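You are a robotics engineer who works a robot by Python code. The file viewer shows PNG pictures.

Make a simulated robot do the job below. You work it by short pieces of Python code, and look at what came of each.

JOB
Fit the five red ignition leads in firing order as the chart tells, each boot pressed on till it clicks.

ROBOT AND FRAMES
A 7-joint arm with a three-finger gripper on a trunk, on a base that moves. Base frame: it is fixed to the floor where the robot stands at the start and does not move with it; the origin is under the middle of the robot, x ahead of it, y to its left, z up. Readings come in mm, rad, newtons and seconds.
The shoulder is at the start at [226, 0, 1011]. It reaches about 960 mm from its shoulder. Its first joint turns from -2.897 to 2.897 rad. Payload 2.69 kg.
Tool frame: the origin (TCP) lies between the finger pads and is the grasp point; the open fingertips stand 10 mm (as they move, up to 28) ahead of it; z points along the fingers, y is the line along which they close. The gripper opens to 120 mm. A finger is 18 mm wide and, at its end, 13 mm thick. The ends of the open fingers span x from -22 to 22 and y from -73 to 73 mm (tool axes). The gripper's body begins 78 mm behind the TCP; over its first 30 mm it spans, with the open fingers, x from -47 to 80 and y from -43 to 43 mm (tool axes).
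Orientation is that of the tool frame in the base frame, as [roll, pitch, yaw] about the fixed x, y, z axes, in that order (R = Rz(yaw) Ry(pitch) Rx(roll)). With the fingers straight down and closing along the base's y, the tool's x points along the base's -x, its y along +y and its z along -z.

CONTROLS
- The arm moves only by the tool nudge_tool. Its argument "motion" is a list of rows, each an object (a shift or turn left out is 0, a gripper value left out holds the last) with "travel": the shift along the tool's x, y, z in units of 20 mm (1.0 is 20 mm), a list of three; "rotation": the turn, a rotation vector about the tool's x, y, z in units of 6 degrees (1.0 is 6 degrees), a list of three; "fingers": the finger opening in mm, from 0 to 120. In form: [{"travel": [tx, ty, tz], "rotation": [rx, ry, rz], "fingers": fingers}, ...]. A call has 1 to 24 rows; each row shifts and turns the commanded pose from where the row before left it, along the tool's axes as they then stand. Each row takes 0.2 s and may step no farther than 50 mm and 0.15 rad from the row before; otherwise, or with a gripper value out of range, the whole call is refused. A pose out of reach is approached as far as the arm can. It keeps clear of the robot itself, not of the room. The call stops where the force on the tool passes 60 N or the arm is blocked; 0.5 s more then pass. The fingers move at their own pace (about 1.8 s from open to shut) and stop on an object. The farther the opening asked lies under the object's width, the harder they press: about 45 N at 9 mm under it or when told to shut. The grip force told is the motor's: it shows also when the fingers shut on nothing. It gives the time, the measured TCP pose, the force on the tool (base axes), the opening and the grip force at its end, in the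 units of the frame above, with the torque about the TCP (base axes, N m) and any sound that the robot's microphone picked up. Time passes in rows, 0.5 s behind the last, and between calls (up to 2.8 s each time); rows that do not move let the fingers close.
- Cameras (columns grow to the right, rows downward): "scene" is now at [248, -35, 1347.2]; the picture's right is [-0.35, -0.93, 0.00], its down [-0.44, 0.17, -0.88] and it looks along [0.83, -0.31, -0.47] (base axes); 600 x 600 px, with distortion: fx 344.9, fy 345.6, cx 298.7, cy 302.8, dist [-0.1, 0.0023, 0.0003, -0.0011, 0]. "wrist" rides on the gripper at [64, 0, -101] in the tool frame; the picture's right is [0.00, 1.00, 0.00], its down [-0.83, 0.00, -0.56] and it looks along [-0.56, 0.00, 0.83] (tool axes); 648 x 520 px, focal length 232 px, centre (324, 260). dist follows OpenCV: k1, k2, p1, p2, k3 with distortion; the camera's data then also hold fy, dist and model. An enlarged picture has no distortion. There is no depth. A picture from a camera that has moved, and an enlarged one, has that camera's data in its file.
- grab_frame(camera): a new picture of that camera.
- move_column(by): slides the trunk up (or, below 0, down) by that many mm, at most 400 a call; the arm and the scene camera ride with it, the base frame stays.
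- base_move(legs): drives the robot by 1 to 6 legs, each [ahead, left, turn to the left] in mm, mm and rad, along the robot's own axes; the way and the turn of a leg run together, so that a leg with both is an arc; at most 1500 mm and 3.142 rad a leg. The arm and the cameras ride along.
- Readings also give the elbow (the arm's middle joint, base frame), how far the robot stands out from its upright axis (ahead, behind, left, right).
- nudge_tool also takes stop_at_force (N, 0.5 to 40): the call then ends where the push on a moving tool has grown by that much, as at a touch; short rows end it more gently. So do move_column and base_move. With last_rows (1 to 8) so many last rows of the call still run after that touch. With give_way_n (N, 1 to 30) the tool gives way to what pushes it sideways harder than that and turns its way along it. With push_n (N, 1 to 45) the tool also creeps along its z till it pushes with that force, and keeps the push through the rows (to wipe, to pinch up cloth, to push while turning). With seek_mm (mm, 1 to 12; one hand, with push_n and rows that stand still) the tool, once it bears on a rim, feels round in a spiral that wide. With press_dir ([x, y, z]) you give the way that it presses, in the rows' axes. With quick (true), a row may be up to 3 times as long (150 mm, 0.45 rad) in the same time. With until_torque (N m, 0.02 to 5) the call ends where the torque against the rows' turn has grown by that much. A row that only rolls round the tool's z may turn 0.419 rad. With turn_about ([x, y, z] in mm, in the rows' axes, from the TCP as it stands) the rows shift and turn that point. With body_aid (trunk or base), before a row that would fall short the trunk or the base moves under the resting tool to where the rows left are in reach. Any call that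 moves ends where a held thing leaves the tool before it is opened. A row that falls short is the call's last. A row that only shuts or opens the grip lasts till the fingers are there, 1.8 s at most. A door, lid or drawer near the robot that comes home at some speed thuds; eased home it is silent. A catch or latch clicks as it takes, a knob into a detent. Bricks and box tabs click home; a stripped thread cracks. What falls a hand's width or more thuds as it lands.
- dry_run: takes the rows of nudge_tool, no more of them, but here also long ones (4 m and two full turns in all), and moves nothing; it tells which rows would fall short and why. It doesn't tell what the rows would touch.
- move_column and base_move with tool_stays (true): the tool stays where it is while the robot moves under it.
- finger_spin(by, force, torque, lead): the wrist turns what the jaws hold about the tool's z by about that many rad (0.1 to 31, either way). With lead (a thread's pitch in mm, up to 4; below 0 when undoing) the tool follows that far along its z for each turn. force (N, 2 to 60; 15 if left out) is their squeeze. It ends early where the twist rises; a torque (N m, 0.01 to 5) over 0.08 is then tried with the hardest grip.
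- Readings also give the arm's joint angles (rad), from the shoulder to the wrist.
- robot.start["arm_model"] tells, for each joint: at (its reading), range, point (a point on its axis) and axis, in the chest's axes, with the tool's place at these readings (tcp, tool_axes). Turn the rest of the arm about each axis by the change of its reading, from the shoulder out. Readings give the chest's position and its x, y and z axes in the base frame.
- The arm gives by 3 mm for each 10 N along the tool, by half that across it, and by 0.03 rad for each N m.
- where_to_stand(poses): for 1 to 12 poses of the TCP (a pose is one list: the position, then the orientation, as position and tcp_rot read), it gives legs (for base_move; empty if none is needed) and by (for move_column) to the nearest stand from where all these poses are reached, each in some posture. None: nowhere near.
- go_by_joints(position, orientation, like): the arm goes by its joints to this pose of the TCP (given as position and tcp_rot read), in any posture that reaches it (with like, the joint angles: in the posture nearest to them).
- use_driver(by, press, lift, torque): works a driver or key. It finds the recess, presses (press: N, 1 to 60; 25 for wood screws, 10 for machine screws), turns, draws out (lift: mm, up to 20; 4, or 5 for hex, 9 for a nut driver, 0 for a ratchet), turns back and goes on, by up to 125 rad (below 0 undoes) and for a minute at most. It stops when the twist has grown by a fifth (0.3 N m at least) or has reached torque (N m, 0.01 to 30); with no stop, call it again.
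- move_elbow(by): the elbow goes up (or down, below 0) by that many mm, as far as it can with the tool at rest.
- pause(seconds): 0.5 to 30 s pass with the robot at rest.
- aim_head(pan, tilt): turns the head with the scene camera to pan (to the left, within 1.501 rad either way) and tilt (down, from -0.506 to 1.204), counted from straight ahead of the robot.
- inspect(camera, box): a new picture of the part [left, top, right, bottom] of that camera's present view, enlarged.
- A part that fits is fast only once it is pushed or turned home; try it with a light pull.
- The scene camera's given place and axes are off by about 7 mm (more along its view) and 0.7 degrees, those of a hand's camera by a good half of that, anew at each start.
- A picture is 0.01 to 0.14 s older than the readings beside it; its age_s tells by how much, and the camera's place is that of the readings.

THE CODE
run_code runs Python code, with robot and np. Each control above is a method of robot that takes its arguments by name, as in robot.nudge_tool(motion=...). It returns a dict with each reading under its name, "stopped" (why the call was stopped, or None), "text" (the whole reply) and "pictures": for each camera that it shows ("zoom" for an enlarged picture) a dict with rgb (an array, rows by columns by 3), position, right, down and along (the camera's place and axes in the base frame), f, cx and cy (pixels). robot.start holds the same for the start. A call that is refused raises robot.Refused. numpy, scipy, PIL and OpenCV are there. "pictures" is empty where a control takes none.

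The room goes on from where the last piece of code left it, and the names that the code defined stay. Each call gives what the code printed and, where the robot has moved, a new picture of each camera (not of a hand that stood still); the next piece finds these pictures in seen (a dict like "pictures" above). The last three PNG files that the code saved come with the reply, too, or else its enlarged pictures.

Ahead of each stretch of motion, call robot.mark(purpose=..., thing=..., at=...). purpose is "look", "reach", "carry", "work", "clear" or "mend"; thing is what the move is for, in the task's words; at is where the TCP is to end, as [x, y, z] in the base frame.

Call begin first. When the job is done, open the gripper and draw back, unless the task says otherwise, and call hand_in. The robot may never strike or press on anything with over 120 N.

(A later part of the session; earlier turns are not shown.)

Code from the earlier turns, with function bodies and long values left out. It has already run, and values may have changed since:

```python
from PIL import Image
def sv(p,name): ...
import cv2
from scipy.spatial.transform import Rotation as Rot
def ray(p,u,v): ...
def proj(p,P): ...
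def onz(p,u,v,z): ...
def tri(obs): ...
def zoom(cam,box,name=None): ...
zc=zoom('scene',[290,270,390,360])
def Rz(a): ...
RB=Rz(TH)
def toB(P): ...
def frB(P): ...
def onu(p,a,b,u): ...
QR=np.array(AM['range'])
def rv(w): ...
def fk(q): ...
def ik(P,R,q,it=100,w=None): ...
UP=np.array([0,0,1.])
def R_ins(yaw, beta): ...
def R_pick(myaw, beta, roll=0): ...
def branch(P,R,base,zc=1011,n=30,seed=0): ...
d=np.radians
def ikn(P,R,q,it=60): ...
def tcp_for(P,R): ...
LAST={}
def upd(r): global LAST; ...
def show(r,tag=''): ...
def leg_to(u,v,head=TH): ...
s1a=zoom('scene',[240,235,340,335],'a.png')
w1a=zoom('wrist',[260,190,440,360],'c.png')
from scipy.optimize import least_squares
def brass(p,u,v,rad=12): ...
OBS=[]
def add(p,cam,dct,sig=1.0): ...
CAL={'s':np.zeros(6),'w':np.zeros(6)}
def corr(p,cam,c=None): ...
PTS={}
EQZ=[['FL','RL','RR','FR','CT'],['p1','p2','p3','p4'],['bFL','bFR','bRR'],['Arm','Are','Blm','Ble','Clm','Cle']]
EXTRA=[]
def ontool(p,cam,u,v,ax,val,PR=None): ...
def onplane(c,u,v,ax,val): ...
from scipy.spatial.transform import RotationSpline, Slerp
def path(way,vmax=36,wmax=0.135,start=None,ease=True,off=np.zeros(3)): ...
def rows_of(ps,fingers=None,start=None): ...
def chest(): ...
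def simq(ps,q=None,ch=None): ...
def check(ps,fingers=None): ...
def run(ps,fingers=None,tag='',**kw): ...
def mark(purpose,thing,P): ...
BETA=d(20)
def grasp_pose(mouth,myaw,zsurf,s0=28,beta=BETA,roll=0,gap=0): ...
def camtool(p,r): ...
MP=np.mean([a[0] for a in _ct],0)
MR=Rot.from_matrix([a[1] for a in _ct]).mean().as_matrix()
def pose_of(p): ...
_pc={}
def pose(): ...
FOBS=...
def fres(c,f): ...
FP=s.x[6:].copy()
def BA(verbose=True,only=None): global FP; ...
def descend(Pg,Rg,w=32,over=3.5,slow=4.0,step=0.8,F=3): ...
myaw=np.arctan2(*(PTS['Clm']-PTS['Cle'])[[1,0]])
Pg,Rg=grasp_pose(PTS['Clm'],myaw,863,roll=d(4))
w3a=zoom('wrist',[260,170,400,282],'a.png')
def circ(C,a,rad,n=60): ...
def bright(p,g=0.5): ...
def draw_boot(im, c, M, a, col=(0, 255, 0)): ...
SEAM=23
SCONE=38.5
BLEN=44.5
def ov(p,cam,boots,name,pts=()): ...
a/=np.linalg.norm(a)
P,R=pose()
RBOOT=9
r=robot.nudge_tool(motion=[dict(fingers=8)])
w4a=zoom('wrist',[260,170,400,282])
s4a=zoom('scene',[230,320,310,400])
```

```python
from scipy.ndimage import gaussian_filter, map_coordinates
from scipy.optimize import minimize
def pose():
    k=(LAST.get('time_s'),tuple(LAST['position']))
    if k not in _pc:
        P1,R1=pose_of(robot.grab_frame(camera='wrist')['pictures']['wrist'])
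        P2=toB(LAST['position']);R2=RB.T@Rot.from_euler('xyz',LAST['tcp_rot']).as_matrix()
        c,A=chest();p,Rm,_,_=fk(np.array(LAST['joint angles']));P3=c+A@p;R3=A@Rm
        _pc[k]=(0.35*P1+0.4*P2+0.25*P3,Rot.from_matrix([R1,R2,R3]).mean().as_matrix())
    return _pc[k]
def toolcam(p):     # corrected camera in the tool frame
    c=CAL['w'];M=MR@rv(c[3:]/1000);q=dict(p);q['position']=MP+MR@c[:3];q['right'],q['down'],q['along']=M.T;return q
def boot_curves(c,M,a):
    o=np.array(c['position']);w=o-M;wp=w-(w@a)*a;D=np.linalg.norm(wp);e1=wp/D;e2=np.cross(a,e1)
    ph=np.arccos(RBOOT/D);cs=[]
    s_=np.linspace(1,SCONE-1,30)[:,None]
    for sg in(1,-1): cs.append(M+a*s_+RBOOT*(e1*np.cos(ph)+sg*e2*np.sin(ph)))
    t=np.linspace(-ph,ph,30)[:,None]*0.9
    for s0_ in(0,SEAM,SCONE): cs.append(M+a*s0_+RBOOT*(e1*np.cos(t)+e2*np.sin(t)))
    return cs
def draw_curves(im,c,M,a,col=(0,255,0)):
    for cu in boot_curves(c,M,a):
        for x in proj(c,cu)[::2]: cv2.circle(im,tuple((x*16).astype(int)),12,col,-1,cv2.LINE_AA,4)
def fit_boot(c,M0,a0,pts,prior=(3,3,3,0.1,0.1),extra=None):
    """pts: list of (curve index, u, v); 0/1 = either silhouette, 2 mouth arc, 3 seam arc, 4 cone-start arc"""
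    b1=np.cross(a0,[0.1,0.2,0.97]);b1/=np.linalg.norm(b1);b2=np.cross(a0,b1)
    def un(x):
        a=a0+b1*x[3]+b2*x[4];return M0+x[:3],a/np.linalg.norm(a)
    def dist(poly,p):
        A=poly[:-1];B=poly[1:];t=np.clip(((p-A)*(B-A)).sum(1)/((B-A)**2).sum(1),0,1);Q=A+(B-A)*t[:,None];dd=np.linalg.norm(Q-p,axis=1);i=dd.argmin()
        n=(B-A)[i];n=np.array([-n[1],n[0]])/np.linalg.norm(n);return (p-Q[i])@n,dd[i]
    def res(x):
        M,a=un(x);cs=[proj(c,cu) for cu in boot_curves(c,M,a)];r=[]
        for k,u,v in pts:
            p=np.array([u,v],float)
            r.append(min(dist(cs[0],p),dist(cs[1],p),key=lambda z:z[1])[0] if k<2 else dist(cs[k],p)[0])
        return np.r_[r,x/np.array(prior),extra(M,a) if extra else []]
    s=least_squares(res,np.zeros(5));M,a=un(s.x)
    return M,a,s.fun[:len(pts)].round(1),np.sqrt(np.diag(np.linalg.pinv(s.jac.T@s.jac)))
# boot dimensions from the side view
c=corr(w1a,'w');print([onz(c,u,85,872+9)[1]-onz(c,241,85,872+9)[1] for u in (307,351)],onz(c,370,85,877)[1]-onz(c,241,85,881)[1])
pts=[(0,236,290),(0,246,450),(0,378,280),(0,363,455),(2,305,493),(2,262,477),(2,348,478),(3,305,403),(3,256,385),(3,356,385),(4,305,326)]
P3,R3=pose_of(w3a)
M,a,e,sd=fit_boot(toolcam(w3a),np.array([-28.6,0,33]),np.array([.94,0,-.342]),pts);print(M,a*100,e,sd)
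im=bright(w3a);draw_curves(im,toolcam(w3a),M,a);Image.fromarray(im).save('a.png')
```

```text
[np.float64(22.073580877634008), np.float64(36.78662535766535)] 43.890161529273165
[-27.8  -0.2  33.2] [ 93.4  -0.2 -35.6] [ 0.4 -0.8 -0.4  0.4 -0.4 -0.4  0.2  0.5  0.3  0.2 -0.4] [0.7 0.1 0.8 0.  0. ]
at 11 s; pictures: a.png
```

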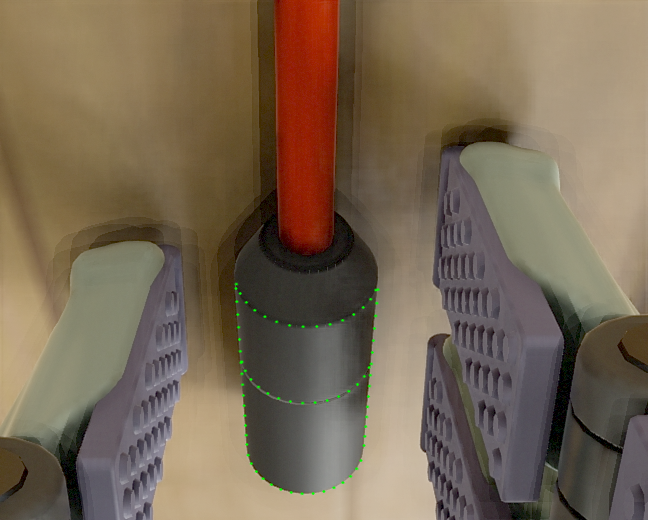

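```python
SEAM=22.5;SCONE=38;BLEN=44
def boxpts(x,y,z,st=4):
    g=[np.linspace(a,b,max(2,int(np.ceil((b-a)/st))+1)) for a,b in(x,y,z)]
    G=np.stack(np.meshgrid(*g,indexing='ij'),-1).reshape(-1,3)
    on=np.zeros(len(G),bool)
    for k,(a,b) in enumerate((x,y,z)): on|=(G[:,k]==a)|(G[:,k]==b)
    return G[on]
_hm={}
def handpts(w):
    w=round(w)
    if w in _hm: return _hm[w]
    H={};h=w/2;ky=h+11;T=-32+np.sqrt(max(59**2-(ky-29)**2,1));kz=T-51
    F=[]
    for xr,sg in(((4,22),1),((-22,-4),1),((-9,9),-1)):
        A=boxpts(xr,(h,h+14),(kz,T),2.5)
        t=np.linspace(0,2*np.pi,16);K=np.array([[x,ky+8*np.cos(a),kz+8*np.sin(a)] for a in t for x in np.linspace(xr[0]-1,xr[1]+1,6)])
        B=boxpts(xr,(-9,9),(0,1),4);B=np.vstack([np.c_[B[:,0],B[:,1]+ky+(29-ky)*s_,np.full(len(B),kz+(-82-kz)*s_)] for s_ in np.linspace(0,1,10)])
        X=np.vstack([A,K,B]);X[:,1]*=sg;F.append(X)
    H['fing']=np.vstack(F)
    H['body']=np.vstack([boxpts((-28,28),(-43,43),(-138,-78),6),boxpts((-47,-28),(-30,30),(-150,-95),6)])
    H['cam']=boxpts((28,84),(-19,19),(-140,-88),6)
    H['flange']=np.array([[42*np.cos(a),42*np.sin(a),z] for a in np.linspace(0,2*np.pi,24) for z in np.linspace(-200,-138,6)])
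    _hm[w]=H;return H
def sd_box(X,lo,hi):
    q=np.maximum(np.array(lo)-X,X-np.array(hi));return np.linalg.norm(np.maximum(q,0),axis=1)+np.minimum(q.max(1),0)
def sd_cyl(X,c,r,z0,z1):
    q=np.c_[np.linalg.norm(X[:,:2]-c[:2],axis=1)-r,np.maximum(z0-X[:,2],X[:,2]-z1)];return np.linalg.norm(np.maximum(q,0),axis=1)+np.minimum(q.max(1),0)
POSTS=['FL','FR','RL','RR','CT','p1','p2','p3','p4','coil'];FITTED=set()
def scene_sd(X,skip=()):
    o={}
    o['bench']=sd_box(X,[622,-600,800],[1290,1500,863]);o['back']=sd_box(X,[1268,-600,800],[1300,1500,1000])
    o['plate']=sd_box(X,[876,-247,850],[1178,197,872]);o['block']=sd_box(X,[1030,-190,860],[1165,158,948]);o['cover']=sd_box(X,[1100,-182,900],[1165,150,1015])
    o['cap']=sd_cyl(X,PTS['CT'],51,900,962.5);o['coilb']=sd_cyl(X,PTS['coil'],26,860,958)
    e=np.array([0.485,0,0.875]);n=np.array([-0.875,0,0.485]);Y=X-np.array([744,0,863]);o['chart']=sd_box(np.c_[Y@e,X[:,1],Y@n],[0,218,-4],[312,670,0])
    for k in POSTS:
        if k in skip: continue
        p=PTS[k];o[k]=np.minimum(np.minimum(sd_cyl(X,p,5.5,940,p[2]-2.5),sd_cyl(X,p,3.5,940,p[2])),sd_cyl(X,p,9.3,940,p[2]-22))
        if k in FITTED: o[k]=np.minimum(sd_cyl(X,p,9,940,p[2]+18),sd_cyl(X,p,4,940,p[2]+45))
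    return o
def clear(ps,w=18,skip=(),arm=True,boot=None,q=None,ch=None,lim=25):
    H=handpts(w);best={};o=simq(ps,q,ch) if arm else None
    for i,(P,R) in enumerate(ps):
        parts={k:(P+v@R.T,0) for k,v in H.items()}
        if boot is not None: parts['boot']=(P+np.array([boot[0]+boot[1]*s_ for s_ in(9,20,36)])@R.T,9)
        if arm:
            ok,qq,el,wr=o[i];c,A=ch or chest();ax=A@fk(qq)[3][5]
            parts['wrist']=(wr+np.outer(np.linspace(-35,35,5),ax),42);parts['fore']=(el+np.outer(np.linspace(0.1,0.9,12),wr-el),46);parts['elbow']=(el[None],75)
        for k,(X,rad) in parts.items():
            for kk,dd in scene_sd(X,skip).items():
                m=dd.min()-rad
                if m<best.get((k,kk),(lim,))[0]: best[(k,kk)]=(round(m,1),i)
    print('clear:',sorted([(float(v[0]),k[0],k[1],v[1]) for k,v in best.items()])[:9])
    if arm:
        Q=np.array([a[1] for a in o]);print('  ik ok',all(a[0] for a in o),'min margin',np.minimum(Q-QR[:,0],QR[:,1]-Q).min(0).round(2).tolist(),'end',Q[-1].round(2).tolist(),'elbow',o[-1][2].round())
def ins_pose(post,yaw,h,boot):
    """TCP pose with the boot upright, its mouth h mm above the post's tip"""
    Mt,at=boot;zt=np.array([0,0,1.]);f=zt-(zt@at)*at;f/=np.linalg.norm(f)
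    hd=np.array([np.cos(yaw),np.sin(yaw),0])
    R=np.c_[UP,hd,np.cross(UP,hd)]@np.c_[at,f,np.cross(at,f)].T
    return (PTS[post] if isinstance(post,str) else np.array(post))+UP*h-R@Mt,R
BOOT=(np.array([-28.3,0,33.]),np.array([np.cos(BETA),0,-np.sin(BETA)]))
for y in(-30,-35,-40,-45):
    print(y);clear([ins_pose('RL',d(y),-22,BOOT)],22,skip=['RL'],q=[-1.35,1.6,1.39,1.87,1.12,0.61,0.49])
P,R=pose();Ph,Rh=ins_pose('RL',d(-38),22,BOOT)
Rm=Slerp([0,1],Rot.from_matrix([R,Rh]))
ps=path([(P+[0,0,25],R),(P+[5,5,120],Rm(0.4).as_matrix()),(Ph+[-40,15,12],Rm(0.85).as_matrix()),(Ph,Rh)],vmax=28,wmax=0.12)
check(ps);clear(ps[2:],18,boot=BOOT)
for p,R in ps: print(p+R@BOOT[0],R[:,2].round(2))
```

```text
-30
clear: [(-0.1, 'fing', 'FL', 0), (4.4, 'fing', 'CT', 0), (13.3, 'fing', 'cap', 0), (24.8, 'fing', 'RR', 0)]
  ik ok True min margin [1.39, 0.34, 1.03, 0.57, 1.56, 1.73, 2.98] end [-1.48, 1.82, 1.53, 1.99, 1.31, 0.28, 0.02] elbow [ 417.  280. 1102.]
-35
clear: [(0.2, 'fing', 'FL', 0), (5.2, 'fing', 'CT', 0), (13.3, 'fing', 'cap', 0)]
  ik ok True min margin [1.41, 0.5, 1.13, 0.64, 1.68, 1.55, 2.73] end [-1.45, 1.66, 1.44, 1.93, 1.18, 0.45, 0.27] elbow [ 426.  288. 1049.]
-40
clear: [(2.1, 'fing', 'FL', 0), (5.7, 'fing', 'CT', 0), (13.3, 'fing', 'cap', 0)]
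  ik ok True min margin [1.44, 0.6, 1.19, 0.71, 1.77, 1.42, 2.55] end [-1.42, 1.57, 1.37, 1.86, 1.09, 0.59, 0.45] elbow [ 437.  287. 1016.]
-45
clear: [(5.1, 'fing', 'FL', 0), (5.9, 'fing', 'CT', 0), (8.5, 'wrist', 'chart', 0), (13.3, 'fing', 'cap', 0)]
  ik ok True min margin [1.48, 0.66, 1.24, 0.78, 1.85, 1.29, 2.41] end [-1.38, 1.51, 1.32, 1.78, 1.01, 0.71, 0.59] elbow [450. 284. 996.]
18 rows; model ok True end q [-1.34  1.42  1.13  1.86  1.37  0.83  0.22] elbow [464. 277. 970.] wrist [ 766.  159. 1130.]
every row is in reach
clear: [(22.0, 'boot', 'RL', 15)]
  ik ok True min margin [1.5, 0.19, 1.15, 0.66, 1.49, 0.26, 2.35] end [-1.34, 1.42, 1.13, 1.86, 1.37, 0.83, 0.22] elbow [463. 278. 971.]
[801.   21.4 885.3] [-0.1  0.3 -0.9]
[800.5  20.2 906. ] [-0.   0.3 -1. ]
[800.2  18.1 921.3] [-0.   0.2 -1. ]
[800.5  16.1 935. ] [ 0.   0.1 -1. ]
[801.2  14.  947.1] [ 0.1  0.  -1. ]
[802.4  11.8 957.9] [ 0.1 -0.1 -1. ]
[804.2   9.6 967.2] [ 0.2 -0.1 -1. ]
[806.6   7.7 975.4] [ 0.2 -0.2 -0.9]
[813.5   8.9 983.6] [ 0.3 -0.3 -0.9]
[825.2  13.3 992.1] [ 0.3 -0.4 -0.9]
[ 840.5   19.3 1000.4] [ 0.4 -0.4 -0.8]
[ 858.2   25.6 1007.8] [ 0.5 -0.5 -0.8]
[ 877.2   30.7 1013.9] [ 0.5 -0.5 -0.7]
[ 896.3   33.1 1018.2] [ 0.6 -0.5 -0.6]
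[ 914.3   31.4 1020.1] [ 0.6 -0.6 -0.5]
[ 932.9   23.9 1018. ] [ 0.7 -0.6 -0.5]
[ 948.8   14.9 1014. ] [ 0.7 -0.6 -0.4]
[ 956.8   10.  1011.7] [ 0.7 -0.6 -0.3]
at 11 s; pictures: scene, wrist
```

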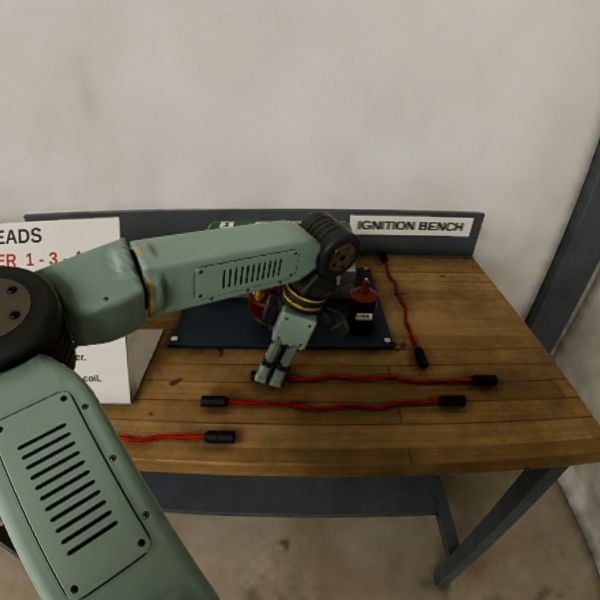

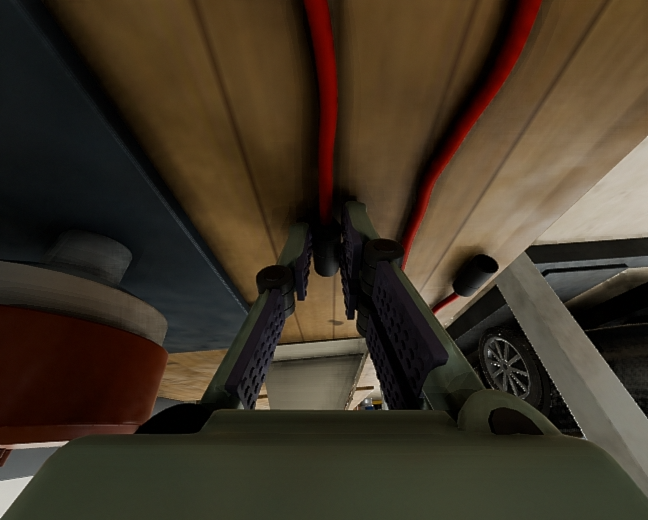

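```python
P,R=pose();YAW=d(-41);Ph,Rh=ins_pose('RL',YAW,15,BOOT)
Rm=Slerp([0,1],Rot.from_matrix([R,Rh]))
ps=path([(P+[0,0,25],R),(P+[5,5,120],Rm(0.4).as_matrix()),(Ph+[-40,12,18],Rm(0.85).as_matrix()),(Ph,Rh)],vmax=28,wmax=0.12)
clear(ps[2:],18,boot=BOOT)
mark('carry','first lead boot to the rear-left tower',ins_pose('RL',YAW,-22,BOOT)[0])
r=run(ps)
w5a=zoom('wrist',[230,200,420,352]);Image.fromarray(bright(w5a,0.6)).save('a.png');s5a=zoom('scene',[210,190,360,340],'b.png')
```

```text
clear: [(15.0, 'boot', 'RL', 15), (24.1, 'fing', 'RL', 15)]
  ik ok True min margin [1.52, 0.19, 1.15, 0.68, 1.56, 0.26, 2.34] end [-1.32, 1.39, 1.13, 1.82, 1.3, 0.86, 0.32] elbow [468. 275. 962.]
 t 16.1 stop: None | P [ 941.5   25.1 1042.8] F [ 0.4 -0.9 -0.5] w 17.9 g 36.1 q [-1.314, 1.381, 1.114, 1.81, 1.309, 0.876, 0.335] elbow [467.1 273.4 958.1]
    joints allow a turn about the tool's z of: [2.618, -4.014]
   err [0.7 1.  0.3] [ 0.1 -0.1 -0.3]
at 16 s; pictures: scene, wrist, a.png, b.png
```

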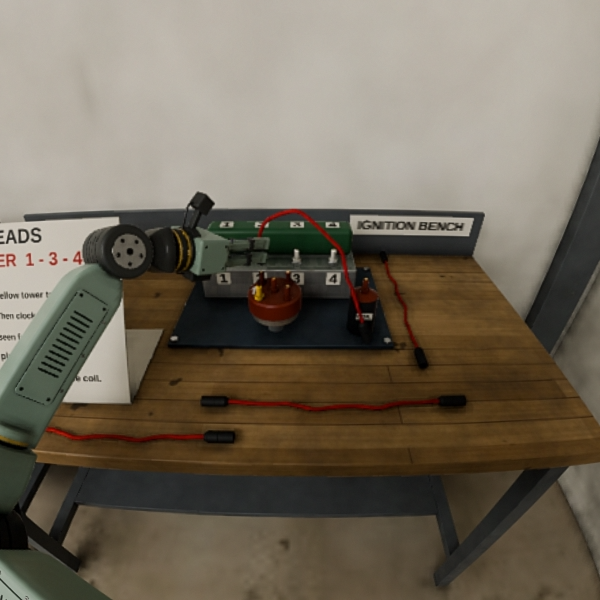

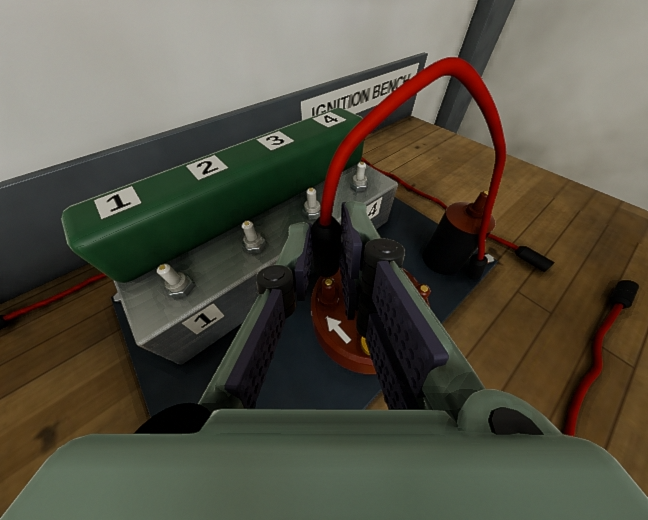

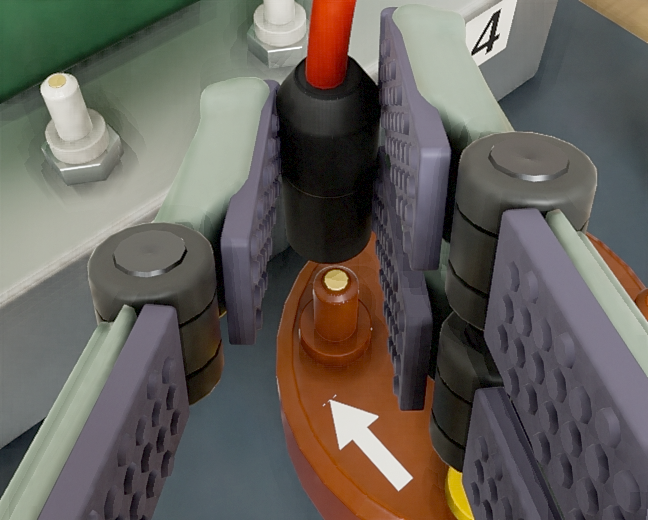

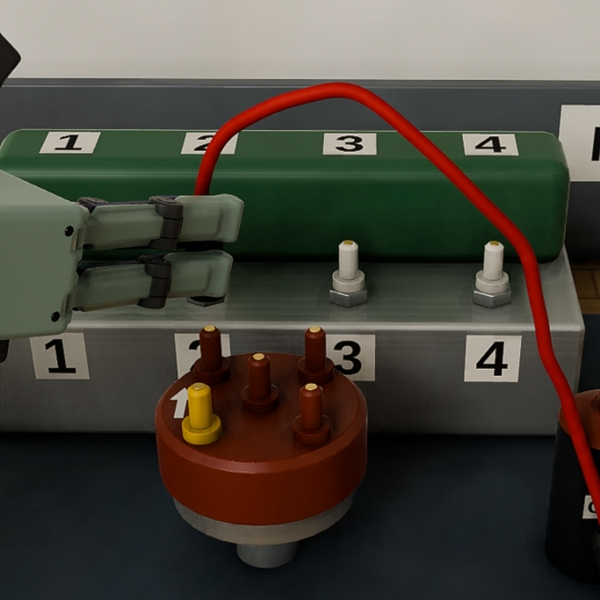

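```python
W5=seen['wrist'];S5=seen['scene']
w5b=zoom('wrist',[140,150,400,358]);w5c=zoom('wrist',[390,170,560,306])
s5b=zoom('scene',[310,260,410,360]);Image.fromarray(bright(s5b,0.55)).save('c.png')
for p,nm in((w5b,'a.png'),(w5c,'b.png')):
    im=bright(p,0.7)
    for k in POSTS:
        x=proj(corr(p,'w'),PTS[k])
        if 0<x[0]<648 and 0<x[1]<520: print(nm,k,x);cv2.circle(im,tuple((x*16).astype(int)),24,(0,255,255),-1,cv2.LINE_AA,4)
    Image.fromarray(im).save(nm)
print(proj(corr(w5a,'w'),PTS['RL']),proj(corr(w5a,'w'),PTS['p2']))
```

```text
a.png FL [594.1 441.5]
a.png RL [469.2 317.8]
a.png RR [582.5 235.6]
a.png CT [589.  327.7]
a.png p1 [ 49.  281.9]
a.png p2 [264.  174.2]
a.png p3 [425.   90.9]
a.png p4 [551.7  25.8]
b.png FR [131.3 434.8]
b.png coil [376.5  73.7]
[335.1 264. ] [54.2 67.5]
at 16 s; pictures: c.png, a.png, b.png
```

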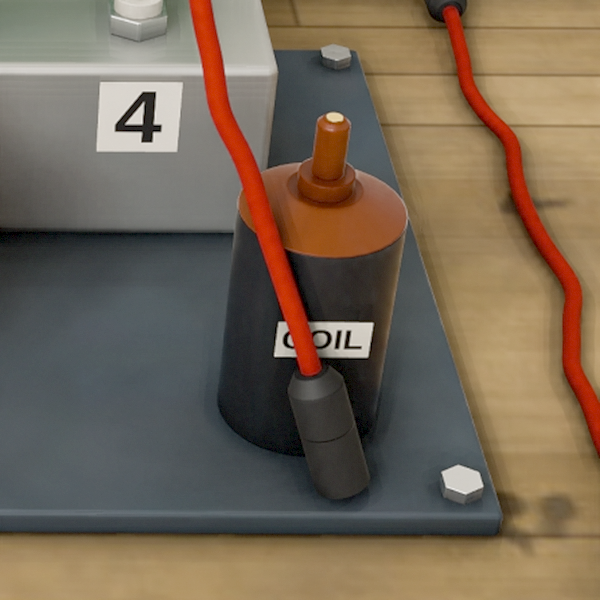

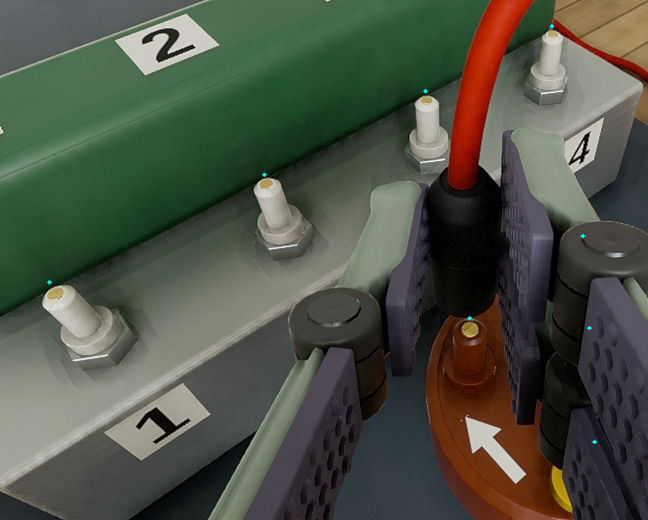

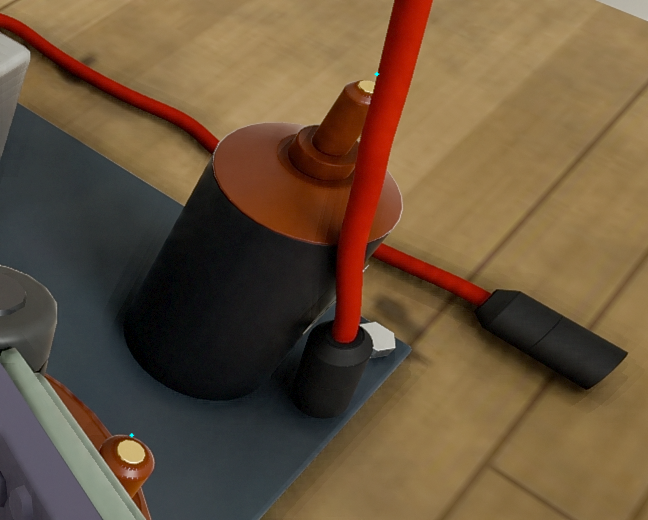

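```python
def addb(p,cam,dd,sig=1.0,rad=16):
    out={}
    for n,(u,v) in dd.items():
        bb=brass(p,u,v,rad);out[n]=bb[:2] if np.hypot(bb[0]-u,bb[1]-v)<3 else (u,v);print(n,np.array(bb),end='; ')
    print();add(p,cam,out,sig)
addb(w5a,'w',dict(RL=(336,280),p2=(57,81)));addb(w5b,'w',dict(p1=(55,293),p3=(427,100),p4=(554,34)));addb(w5c,'w',dict(FR=(131,451)))
add(w5c,'w',dict(coil=(367,87)),2);add(w5c,'w',dict(bFR=(376,335)),4)
addb(s5b,'s',dict(coil=(334,117)));add(s5b,'s',dict(bFR=(462,481),bRR=(336,54)),1.5)
# brass centroids for the early scene pictures
for i,o in enumerate(OBS):
    if any(o[0] is p for p in (zc,s1a)):
        bb=brass(o[0],o[3],o[4]);OBS[i]=(o[0],o[1],o[2],bb[0],bb[1],0.7)
add(w3a,'w',dict(Clm=tuple(proj(toolcam(w3a),np.array([-27.8,-0.2,33.2]))),Cle=tuple(proj(toolcam(w3a),np.array([-27.8,-0.2,33.2])+44*np.array([.934,0,-.356])))),2)
FS={'s':0.,'w':0.};PE={}
def pkey(p): return tuple(np.round(np.r_[p['position'],p['along']*100],1))
def corr(p,cam,c=None,fs=None):
    if c is None: c=CAL[cam]+PE.get(pkey(p),0)
    fs=FS[cam] if fs is None else fs
    M=np.c_[p['right'],p['down'],p['along']]
    U_,_,V_=np.linalg.svd(M);M=U_@V_
    M2=M@rv(c[3:]/1000)
    q=dict(p);q['position']=toB(np.array(p['position'])+M@c[:3]);M2=RB.T@M2
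    q['right'],q['down'],q['along']=M2.T
    q['f']=p['f']*(1+fs/1000)
    if 'fy' in p:q['fy']=p['fy']*(1+fs/1000)
    return q
def toolcam(p,c=None,fs=None):
    c=CAL['w'] if c is None else c;M=MR@rv(c[3:]/1000);q=dict(p);q['position']=MP+MR@c[:3];q['right'],q['down'],q['along']=M.T
    q['f']=p['f']*(1+(FS['w'] if fs is None else fs)/1000);return q
def fres(c,f,fs):
    T={120:f[0],38:f[1]};r=[]
    for p,w,sg,x,u,v in FOBS:
        cx=13*np.sign(x) if sg>0 else 0
        X=np.array([cx+(x-cx)*f[3]/9,sg*(w/2+f[2]),T[w]])
        r+=list((proj(toolcam(p,c,fs),X)-[u,v])/2)
    return np.r_[r,(f[0]-8.5)/1.5,(f[2]-0.7)/0.7,(f[3]-8.8)/0.5]
from scipy.sparse import lil_matrix
def BA(verbose=True,only=None,fsp=(8,3)):
    global FP
    names=sorted({o[2] for o in OBS});ix={n:i for i,n in enumerate(names)}
    X0=[]
    for n in names:
        if n in PTS: X0.append(PTS[n]);continue
        ob=[(corr(o[0],o[1]),o[3],o[4]) for o in OBS if o[2]==n]
        X0.append(tri(ob)[0] if len({tuple(np.round(o[0]['position'],-1)) for o in ob})>1 else onz(*ob[0],980))
    groups={}
    for i,o in enumerate(OBS): groups.setdefault(id(o[0]),[]).append(i)
    keys=[];kc=[]
    for o in OBS:
        if pkey(o[0]) not in keys: keys.append(pkey(o[0]));kc.append(o[1])
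    nk=len(keys);psd=np.array([[.7,.7,.7,2,2,2] if c=='w' else [.5,.5,.5,1,1,1] for c in kc])
    G=[(OBS[g[0]],keys.index(pkey(OBS[g[0]][0])),g,[ix[OBS[i][2]] for i in g],np.array([OBS[i][3:5] for i in g]),np.array([[OBS[i][5]] for i in g])) for g in groups.values()]
    def res(x):
        cs={'s':x[:6],'w':x[6:12]};fs={'s':x[16],'w':x[17]};pe=x[18:18+6*nk].reshape(-1,6);X=x[18+6*nk:].reshape(-1,3)
        r=np.zeros((len(OBS),2))
        for o,k,g,ii,uv,sg in G:
            r[g]=(proj(corr(o[0],o[1],cs[o[1]]+pe[k],fs[o[1]]),X[ii])-uv)/sg
        e=[]
        for gq in EQZ:
            zz=np.array([X[ix[n],2] for n in gq if n in ix]);e+=list((zz-zz.mean())/0.15)
        for f in EXTRA: e+=list(np.atleast_1d(f(lambda n:X[ix[n]])))
        return np.r_[r.ravel(),e,cs['s']/[4,4,8,8,8,8],cs['w']/[2.5,2.5,4,5,5,5],x[16:18]/fsp,(pe/psd).ravel(),fres(cs['w'],x[12:16],fs['w'])]
    x0=np.r_[CAL['s'],CAL['w'],FP,FS['s'],FS['w'],np.ravel([PE.get(k,np.zeros(6)) for k in keys]),np.ravel(X0)]
    s=least_squares(res,x0,loss='soft_l1',f_scale=2,x_scale='jac',max_nfev=40)
    CAL['s']=s.x[:6];CAL['w']=s.x[6:12];FP=s.x[12:16];FS['s'],FS['w']=s.x[16:18]
    for k,v in zip(keys,s.x[18:18+6*nk].reshape(-1,6)): PE[k]=v
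    cov=np.linalg.pinv(s.jac.T@s.jac);sd=np.sqrt(np.diag(cov))
    X=s.x[18+6*nk:].reshape(-1,3);SD=sd[18+6*nk:].reshape(-1,3)
    for n in names: PTS[n]=X[ix[n]]
    if verbose:
        print('cal',CAL,FP,FS,sd[:18],'cost',s.cost);print('last pe',[PE[k] for k in keys[-3:]])
        for n in (only or names): print(n,X[ix[n]],SD[ix[n]])
        r=s.fun[:2*len(OBS)].reshape(-1,2)
        print('rms',np.sqrt((r**2).mean()),[(OBS[i][2],OBS[i][1],r[i].round(1)) for i in range(len(OBS)) if np.abs(r[i]).max()>2.5])
EXTRA[:]=[lambda X:(X('FL')+X('RR')-2*X('CT'))[:2]/0.15,lambda X:(X('FR')+X('RL')-2*X('CT'))[:2]/0.15,
 lambda X:((X('RL')-X('CT'))[:2]-np.array([(X('FL')-X('CT'))[1],-(X('FL')-X('CT'))[0]]))/0.15,
 lambda X:(X('p1')+X('p3')-2*X('p2'))[:2]/0.15,lambda X:(X('p2')+X('p4')-2*X('p3'))[:2]/0.15,lambda X:(X('Clm')[2]-871.5)/1.0]
BA()
print({k:v.round(1) for k,v in PE.items()}.values())
```

```text
RL [336.4 278.8 224. ]; p2 [ 56.8  80.2 148. ]; 
p1 [ 55.  293.2 124. ]; p3 [426.3  99.6  49. ]; p4 [552.5  33.4  36. ]; 
FR [130.7 450.9 436. ]; 
coil [334.5 116.7 104. ]; 
cal {'s': array([-3.5, -1.3, 19.8, -5.7, -1.9, -1.6]), 'w': array([-1.2, -3.8,  0.9, -1.9, -2.5,  1.7])} [ 7.4 25.7  0.3  9. ] {'s': np.float64(8.423359544704835), 'w': np.float64(0.5949440683267782)} [1.6 1.6 3.6 2.4 2.5 2.  0.3 0.6 0.7 2.4 2.  1.7 0.7 0.8 0.2 0.1 5.8 2.6] cost 26.66528182917539
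last pe [array([-0.2, -0.3, -0.2,  0.7, -0.3,  0.5]), array([-0.1,  0.1,  0. , -0. , -0.2,  0.1]), array([ 0.9,  0.2, -0.1, -0.4,  1. ,  0. ])]
Are [679.5  79.4 871. ] [0.7 0.7 0.7]
Arm [679.3  35.1 871. ] [0.7 0.6 0.7]
Ble [744.6  52.7 871. ] [0.7 0.6 0.7]
Blm [744.5  97.3 871. ] [0.7 0.7 0.7]
CT [930.7 -14.5 987.1] [0.7 0.6 0.7]
Cle [799.8 -22.  871.1] [0.5 0.6 0.7]
Clm [801.5  21.8 870.9] [0.5 0.6 0.7]
FL [905.7  11.2 987.2] [0.6 0.5 0.7]
FR [905.  -39.5 987.2] [0.6 0.6 0.7]
RL [956.4  10.5 987.2] [0.7 0.6 0.7]
RR [955.6 -40.1 987.2] [0.8 0.6 0.7]
bFL [889.1 182.6 876.3] [2.1 1.1 1.4]
bFR [ 884.4 -230.4  876.3] [1.4 1.2 1.4]
bRR [1157.5 -233.6  876.3] [2.7 1.5 1.4]
coil [ 928.7 -183.8  986.9] [0.9 0.9 0.9]
p1 [1061.2  102.9  980.1] [1.2 0.7 0.8]
p2 [1060.2   23.5  980.1] [1.1 0.7 0.8]
p3 [1059.2  -55.9  980.1] [1.1 0.7 0.8]
p4 [1058.2 -135.2  980.1] [1.2 0.9 0.8]
rms 0.4990732699296692 []
dict_values([array([ 0. , -0.1,  0. , -0.3,  0.4,  0.1]), array([-0.1,  0.1, -0.1,  0. , -0.3, -0.2]), array([ 0.2, -0. ,  0.2, -0.2,  0.8,  0. ]), array([-0.1,  0.2, -0.2, -0.7, -0.6, -0.6]), array([-0.2, -0.6, -0.1,  0.3, -0.2, -0.6]), array([ 0. , -0.1,  0. ,  0.2,  0.1, -0. ]), array([-0.2, -0.3, -0.2,  0.7, -0.3,  0.5]), array([-0.1,  0.1,  0. , -0. , -0.2,  0.1]), array([ 0.9,  0.2, -0.1, -0.4,  1. ,  0. ])])
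at 16 s; pictures: none, as the robot has not moved
```

```python
def tool_from_pic(p):
    c=corr(p,'w');t=toolcam(p)
    Mc=np.c_[c['right'],c['down'],c['along']];Mt=np.c_[t['right'],t['down'],t['along']]
    R=Mc@Mt.T;return c['position']-R@t['position'],R
def auto_boot(p,c,M0,a0,search=6,curves=(0,1,2,3),prior=(2,2,2,0.06,0.06),extra=None,name=None,it=2):
    im=np.sqrt(np.asarray(p['rgb']).astype(float).mean(2));im=gaussian_filter(im,0.9)
    M,a=M0,a0
    for k in range(it):
        pts=[]
        for ci,cu in enumerate(boot_curves(c,M,a)):
            if ci not in curves: continue
            x=proj(c,cu)
            for j in range(1,len(x)-1,2):
                t=x[j+1]-x[j-1];n=np.array([-t[1],t[0]])/np.linalg.norm(t)
                if ci!=3 and n@(x[j]-proj(c,M+a*20))<0: n=-n
                ss=np.arange(-search,search+.01,.25);v=map_coordinates(im,(x[j]+np.outer(ss,n)).T[::-1],order=1)
                g=np.gradient(v) if ci!=3 else np.abs(np.gradient(np.gradient(gaussian_filter(v,2))))*12
                i=g.argmax()
                if g[i]>0.07 and 0<i<len(ss)-1: pts.append((ci,*(x[j]+ss[i]*n)))
        M1,a1,e,sd=fit_boot(c,M0,a0,pts,prior,extra)
        keep=[q for q,ee in zip(pts,e) if abs(ee)<max(1.2,1.5*np.median(np.abs(e)))]
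        M,a,e,sd=fit_boot(c,M0,a0,keep,prior,extra);search=max(3,search/2)
    if name:
        o=bright(p,0.5);draw_curves(o,c,M,a)
        for _,u,v in keep: cv2.circle(o,(int(u*16),int(v*16)),14,(255,0,255),-1,cv2.LINE_AA,4)
        Image.fromarray(o).save(name)
    print('boot fit n',[sum(q[0]==k for q in keep) for k in range(5)],'rms',np.sqrt((e**2).mean()).round(2),'sd',sd[:3].round(1),np.degrees(sd[3:]).round(1))
    return M,a
w5d=zoom('wrist',[272,205,382,293])
# pose before closing, refit
M,a,e,sd=fit_boot(toolcam(w3a),np.array([-28.6,0,33]),np.array([.94,0,-.342]),pts);print('on bench',M,np.degrees(np.arcsin(a[1:])),e)
M,a=auto_boot(w5d,toolcam(w5d),M+[-0.3,0,0],a,search=9,name='a.png');print(M,np.degrees(np.arcsin(a[1:])))
Pt,Rt=tool_from_pic(w5a);print(Pt,pose()[0],'mouth-post',Pt+Rt@M-PTS['RL'],'axis',np.degrees(np.arcsin((Rt@a)[:2])))
```

```text
on bench [-28.   -0.2  35.2] [ -0.1 -20.4] [ 0.4 -0.6 -0.3  0.2 -0.1 -0.4  0.3  0.1 -0.  -0.1  0.1]
boot fit n [6, 9, 7, 11, 0] rms 0.65 sd [0.3 0.1 0.4] [0.1 0.3]
[-30.2   0.1  36.8] [ -0.4 -19.3]
[ 942.1   25.4 1042.5] [ 941.5   25.1 1042.8] mouth-post [ 4.  -1.1 14.4] axis [ 0.7 -0.3]
at 16 s; pictures: a.png
```

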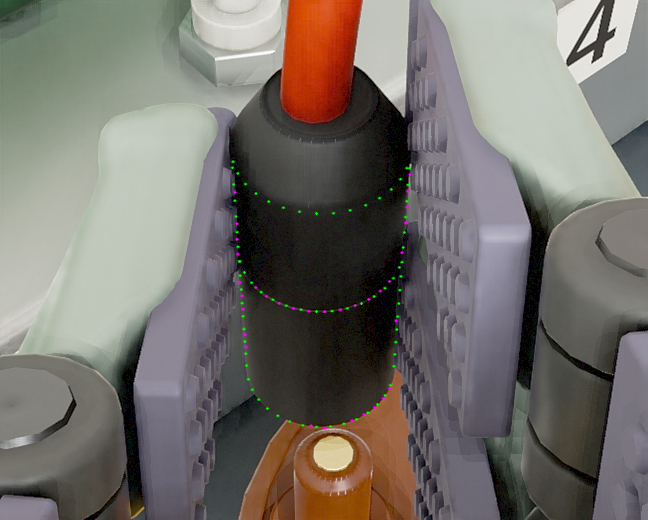

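```python
Pt3,Rt3=tool_from_pic(w3a);print('BA mouth in tool',(PTS['Clm']-Pt3)@Rt3,Pt3,'up in tool',Rt3[2].round(3)*100)
M3,a3=auto_boot(w3a,toolcam(w3a),np.array([-28,0,35.]),BOOT[1],search=6);print(M3,np.degrees(np.arcsin(a3[1:])),(Pt3+Rt3@M3)[2])
M4,a4=auto_boot(w4a,toolcam(w4a),np.array([-28.3,0,35.]),BOOT[1],search=5);print(M4,np.degrees(np.arcsin(a4[1:])))
w5e=zoom('wrist',[260,170,400,282])
M5,a5=auto_boot(w5e,toolcam(w5e),M4,a4,search=4,name='a.png');print(M5,np.degrees(np.arcsin(a5[1:])))
for m in (M3,M4,M5,M): print(proj(toolcam(w4a),m))
Image.fromarray(np.hstack([bright(w4a)[180:520,180:460],bright(w5e)[180:520,180:460]])).resize((1120,680)).save('b.png')
```

```text
BA mouth in tool [-28.1  -0.1  35.1] [801.4 -16.8 894. ] up in tool [-34.6   6.9 -93.6]
boot fit n [14, 7, 14, 12, 0] rms 0.25 sd [0.4 0.  0.5] [0.2 0.3]
[-28.1  -0.3  35.4] [ -0.3 -20.5] 870.601612875625
boot fit n [5, 9, 14, 11, 0] rms 0.43 sd [0.4 0.1 0.5] [0.2 0.3]
[-28.4   0.3  35. ] [ -1.  -20.5]
boot fit n [5, 10, 10, 10, 0] rms 0.48 sd [0.4 0.1 0.5] [0.2 0.3]
[-29.7   0.3  36.4] [ -0.8 -19.7]
[304.6 443.2]
[308.2 445.8]
[307.9 447.7]
[306.8 448.6]
at 16 s; pictures: a.png, b.png
```

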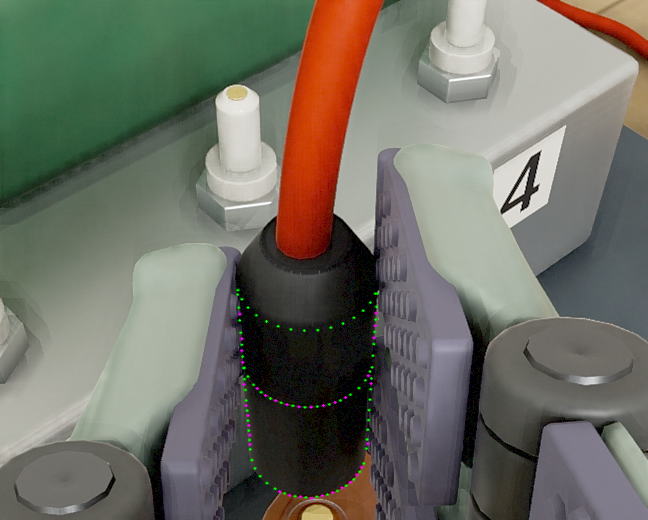

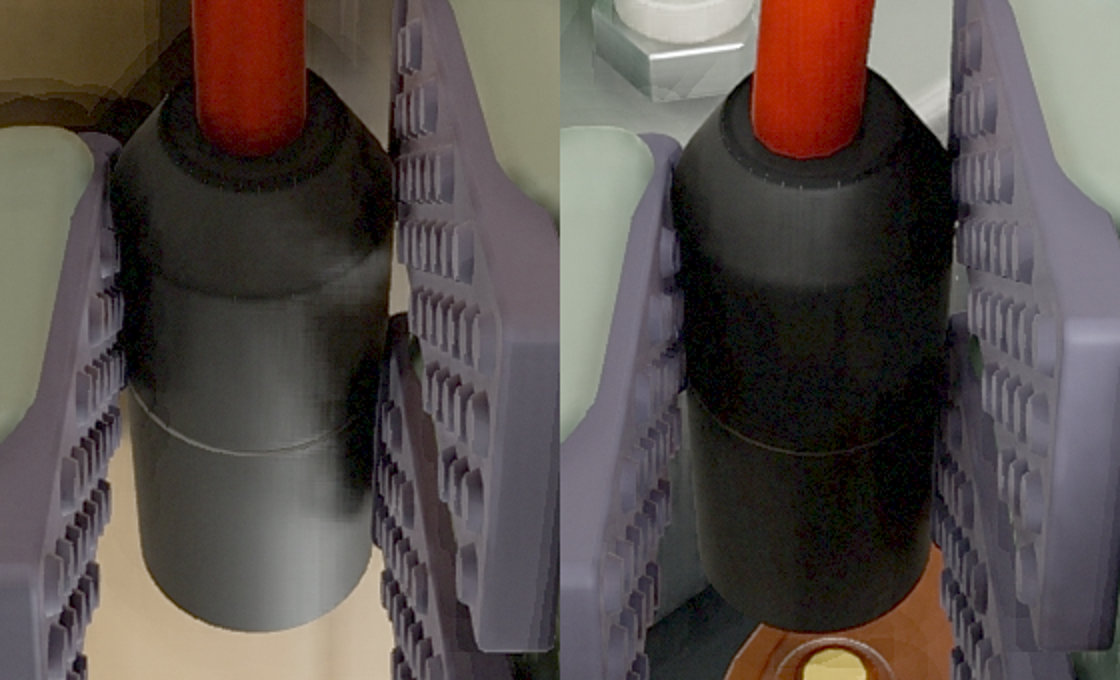

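```python
BOOT=(np.array([-28.5,0.2,35.0]),np.array([np.cos(d(20.3)),-0.008,-np.sin(d(20.3))]));BOOT[1][:]/=np.linalg.norm(BOOT[1])
print('mouth-post',Pt+Rt@BOOT[0]-PTS['RL'])
def setpose(P,R): _pc[(LAST.get('time_s'),tuple(LAST['position']))]=(P,R)
def mouth(post):
    P,R=pose();return P+R@BOOT[0]-PTS[post],np.degrees(np.arcsin((R@BOOT[1])[:2]))
setpose(Pt,Rt)
ps=[ins_pose('RL',YAW,h,BOOT) for h in (11,7,4,2,0,-2,-4,-6,-8,-10,-12,-14)]
mark('work','press the boot on the rear-left tower',ins_pose('RL',YAW,-22,BOOT)[0])
r=run(ps,stop_at_force=9);print(mouth('RL'),r['ft_torque'])
w6a=zoom('wrist',[230,200,420,352]);Image.fromarray(bright(w6a,0.6)).save('a.png');s6a=zoom('scene',[220,225,320,325],'b.png')
```

```text
mouth-post [ 3.1 -0.4 16.6]
 t 19.0 stop: None | P [ 939.    24.7 1012.9] F [4.4 0.5 3.3] w 17.9 g 35.5 q [-1.347, 1.328, 1.162, 1.859, 1.358, 0.836, 0.34] elbow [457.8 273.7 936.9]
    joints allow a turn about the tool's z of: [2.618, -4.189]
   err [-0.  -0.8  0.8] [-0.5 -0.7  0.6]
(array([  0.6,  -0.9, -12.8]), array([-0.7,  0.5])) [-0.06, -0.2, 0.09]
at 19 s; pictures: scene, wrist, a.png, b.png
```

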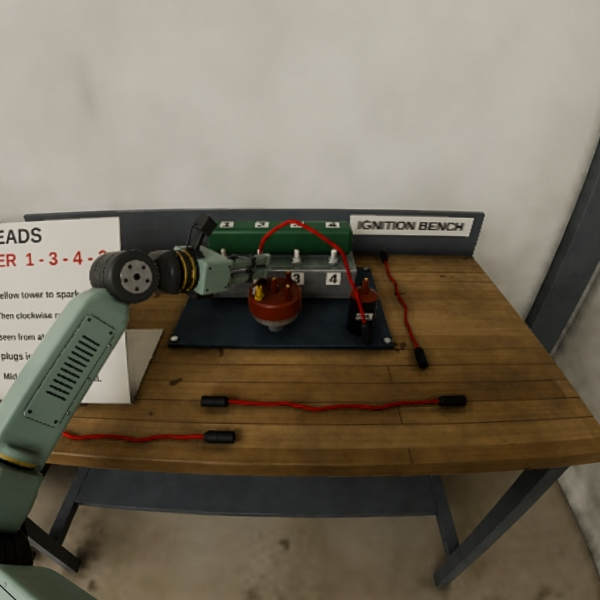

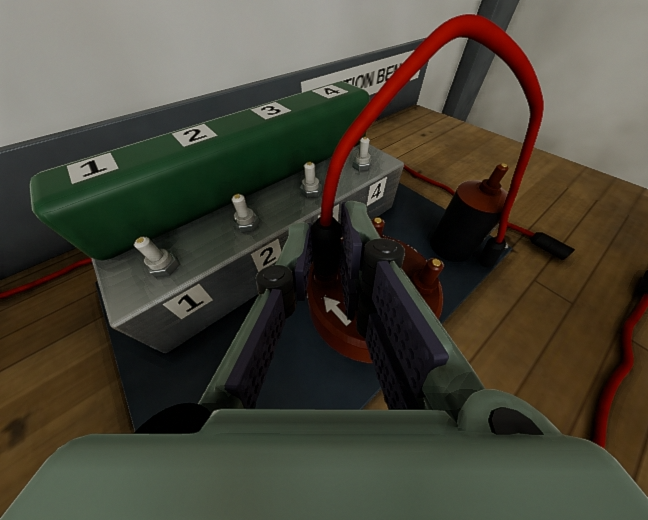

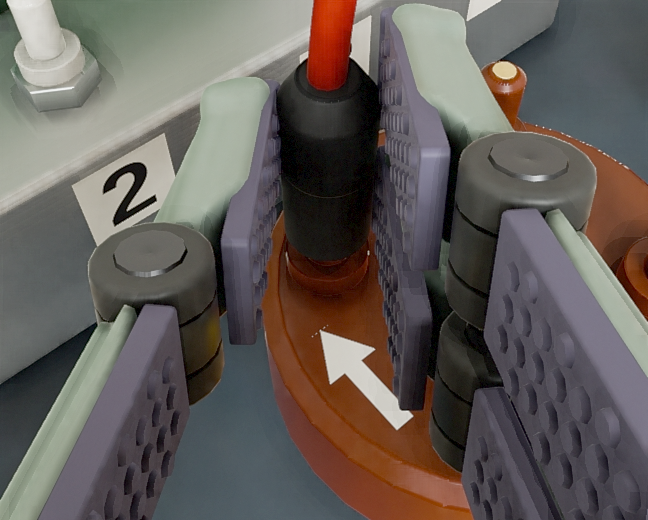

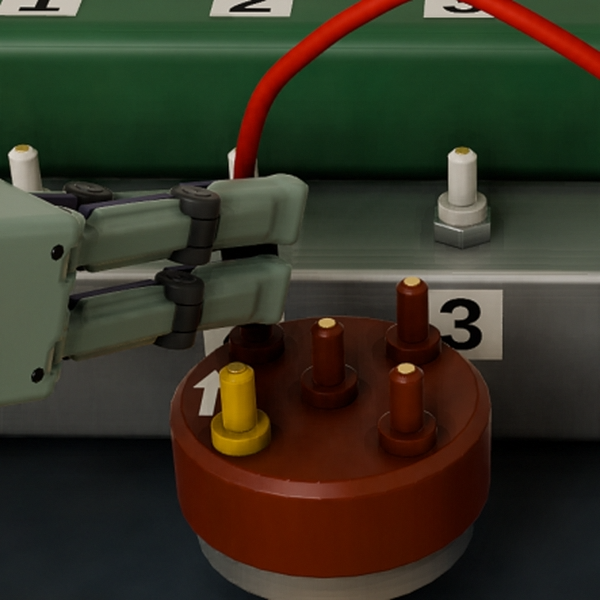

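```python
P,R=pose()
ps=[(P+[0.8,0.1,-1.25*(i+1)],R) for i in range(11)]
r=run(ps,stop_at_force=25);print(mouth('RL'),r['ft_torque']);print(r['text'])
w6a=zoom('wrist',[230,200,420,352]);Image.fromarray(bright(w6a,0.6)).save('a.png');s6a=zoom('scene',[220,225,320,325],'b.png')
```

```text
t 21.4 stop: None | P [ 937.3   25.6 1004.4] F [ 3.6 -2.6 13.7] w 17.9 g 35.5 q [-1.353, 1.302, 1.173, 1.859, 1.358, 0.827, 0.365] elbow [455.7 272.  929.4]
    joints allow a turn about the tool's z of: [2.618, -4.363] / heard: snap
   err [-2.4  0.8  5.3] [-0.6 -0.4 -0.2]
(array([ -0.9,  -0.4, -21. ]), array([-1.,  1.])) [-0.28, -0.19, 0.01]
time_s: 21.4
position: [882.0, -318.8, 1004.4]
tcp_rot: [-3.122, -1.241, -1.105]
contact_force: [2.4, -3.7, 13.7]
ft_torque: [-0.28, -0.19, 0.01]
width: 17.9
grasp_force: 35.5
joint angles: [-1.353, 1.302, 1.173, 1.859, 1.358, 0.827, 0.365]
elbow: [523.6, 86.7, 929.4]
joints allow a turn about the tool's z of: [2.618, -4.363]
trunk travel left (down, up): [-588.0, 25.0]
robot x, y, heading: [89.9, -101.6, -0.375]
stands out: [852.0, 306.0, 407.0, 306.0]
chest position: [206.3, -147.9, 1010.5]
chest axes: [[0.9291, -0.3697, 0.001], [0.3697, 0.9291, 0.0004], [-0.001, 0.0, 1.0]]
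head pan, tilt: [0.0, 0.621]
heard: snap
at 22 s; pictures: scene, wrist, a.png, b.png
```

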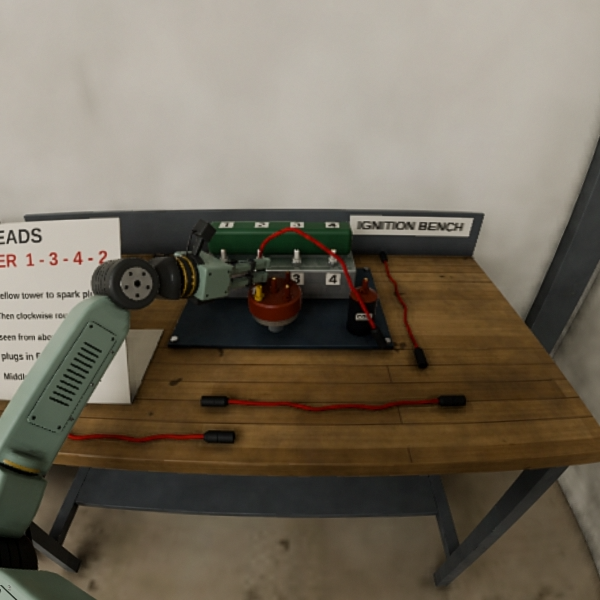

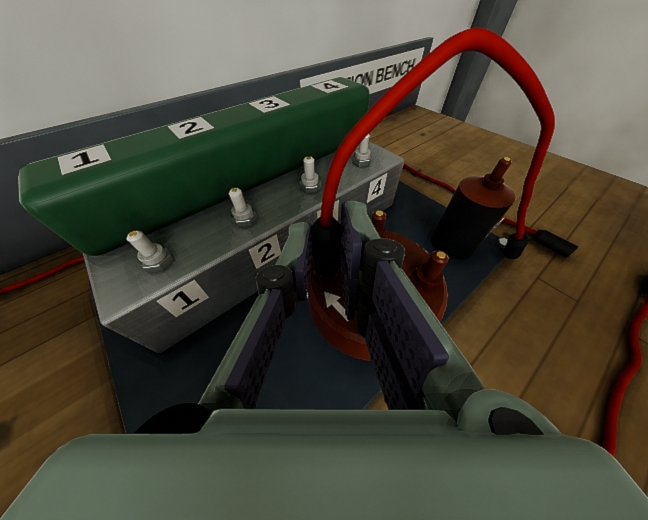

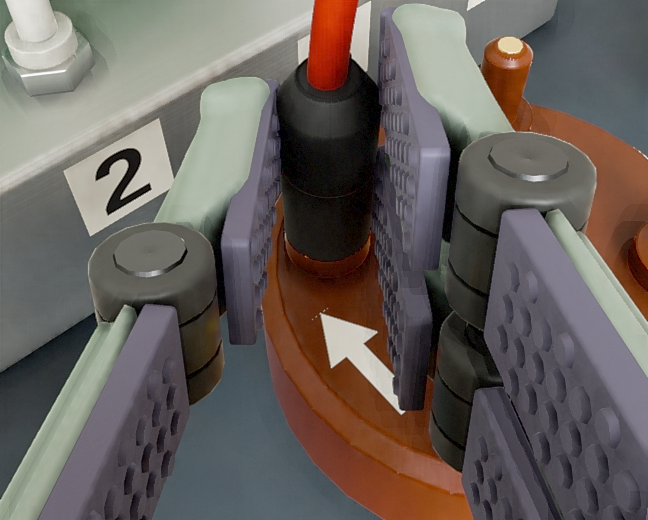

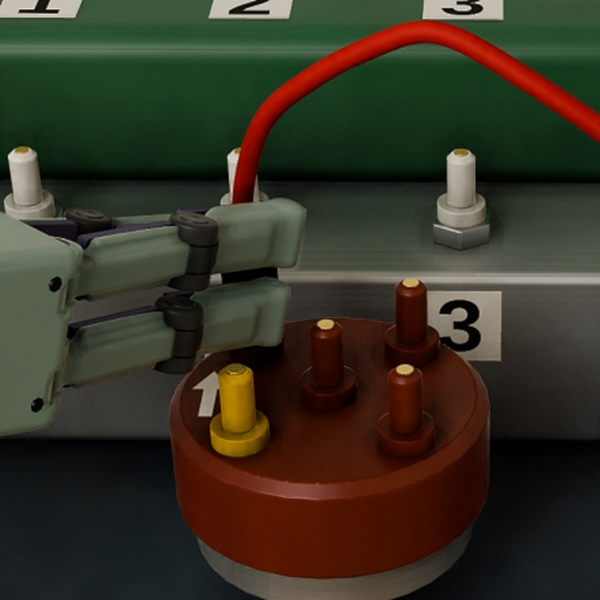

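```python
P,R=pose()
ps=[(P+[0.3,-0.3,z],R) for z in (2.5,5,7,7,7)]
r=run(ps);print(mouth('RL'),r['ft_torque'])
```

```text
t 23.3 stop: None | P [ 938.6   24.9 1005. ] F [ 0.7 -2.7  0. ] w 17.9 g 35.7 q [-1.347, 1.318, 1.171, 1.852, 1.354, 0.841, 0.356] elbow [459.3 273.3 936.9]
    mean force: [-0.37, -2.12, 0.06] / joints allow a turn about the tool's z of: [2.618, -4.189]
   err [ 0.9 -0.4 -6.5] [ 0.6  0.9 -0.2]
(array([ -0.3,  -0.8, -20.9]), array([-0.1,  0.4])) [-0.07, -0.01, -0.04]
at 23 s; pictures: scene, wrist
```

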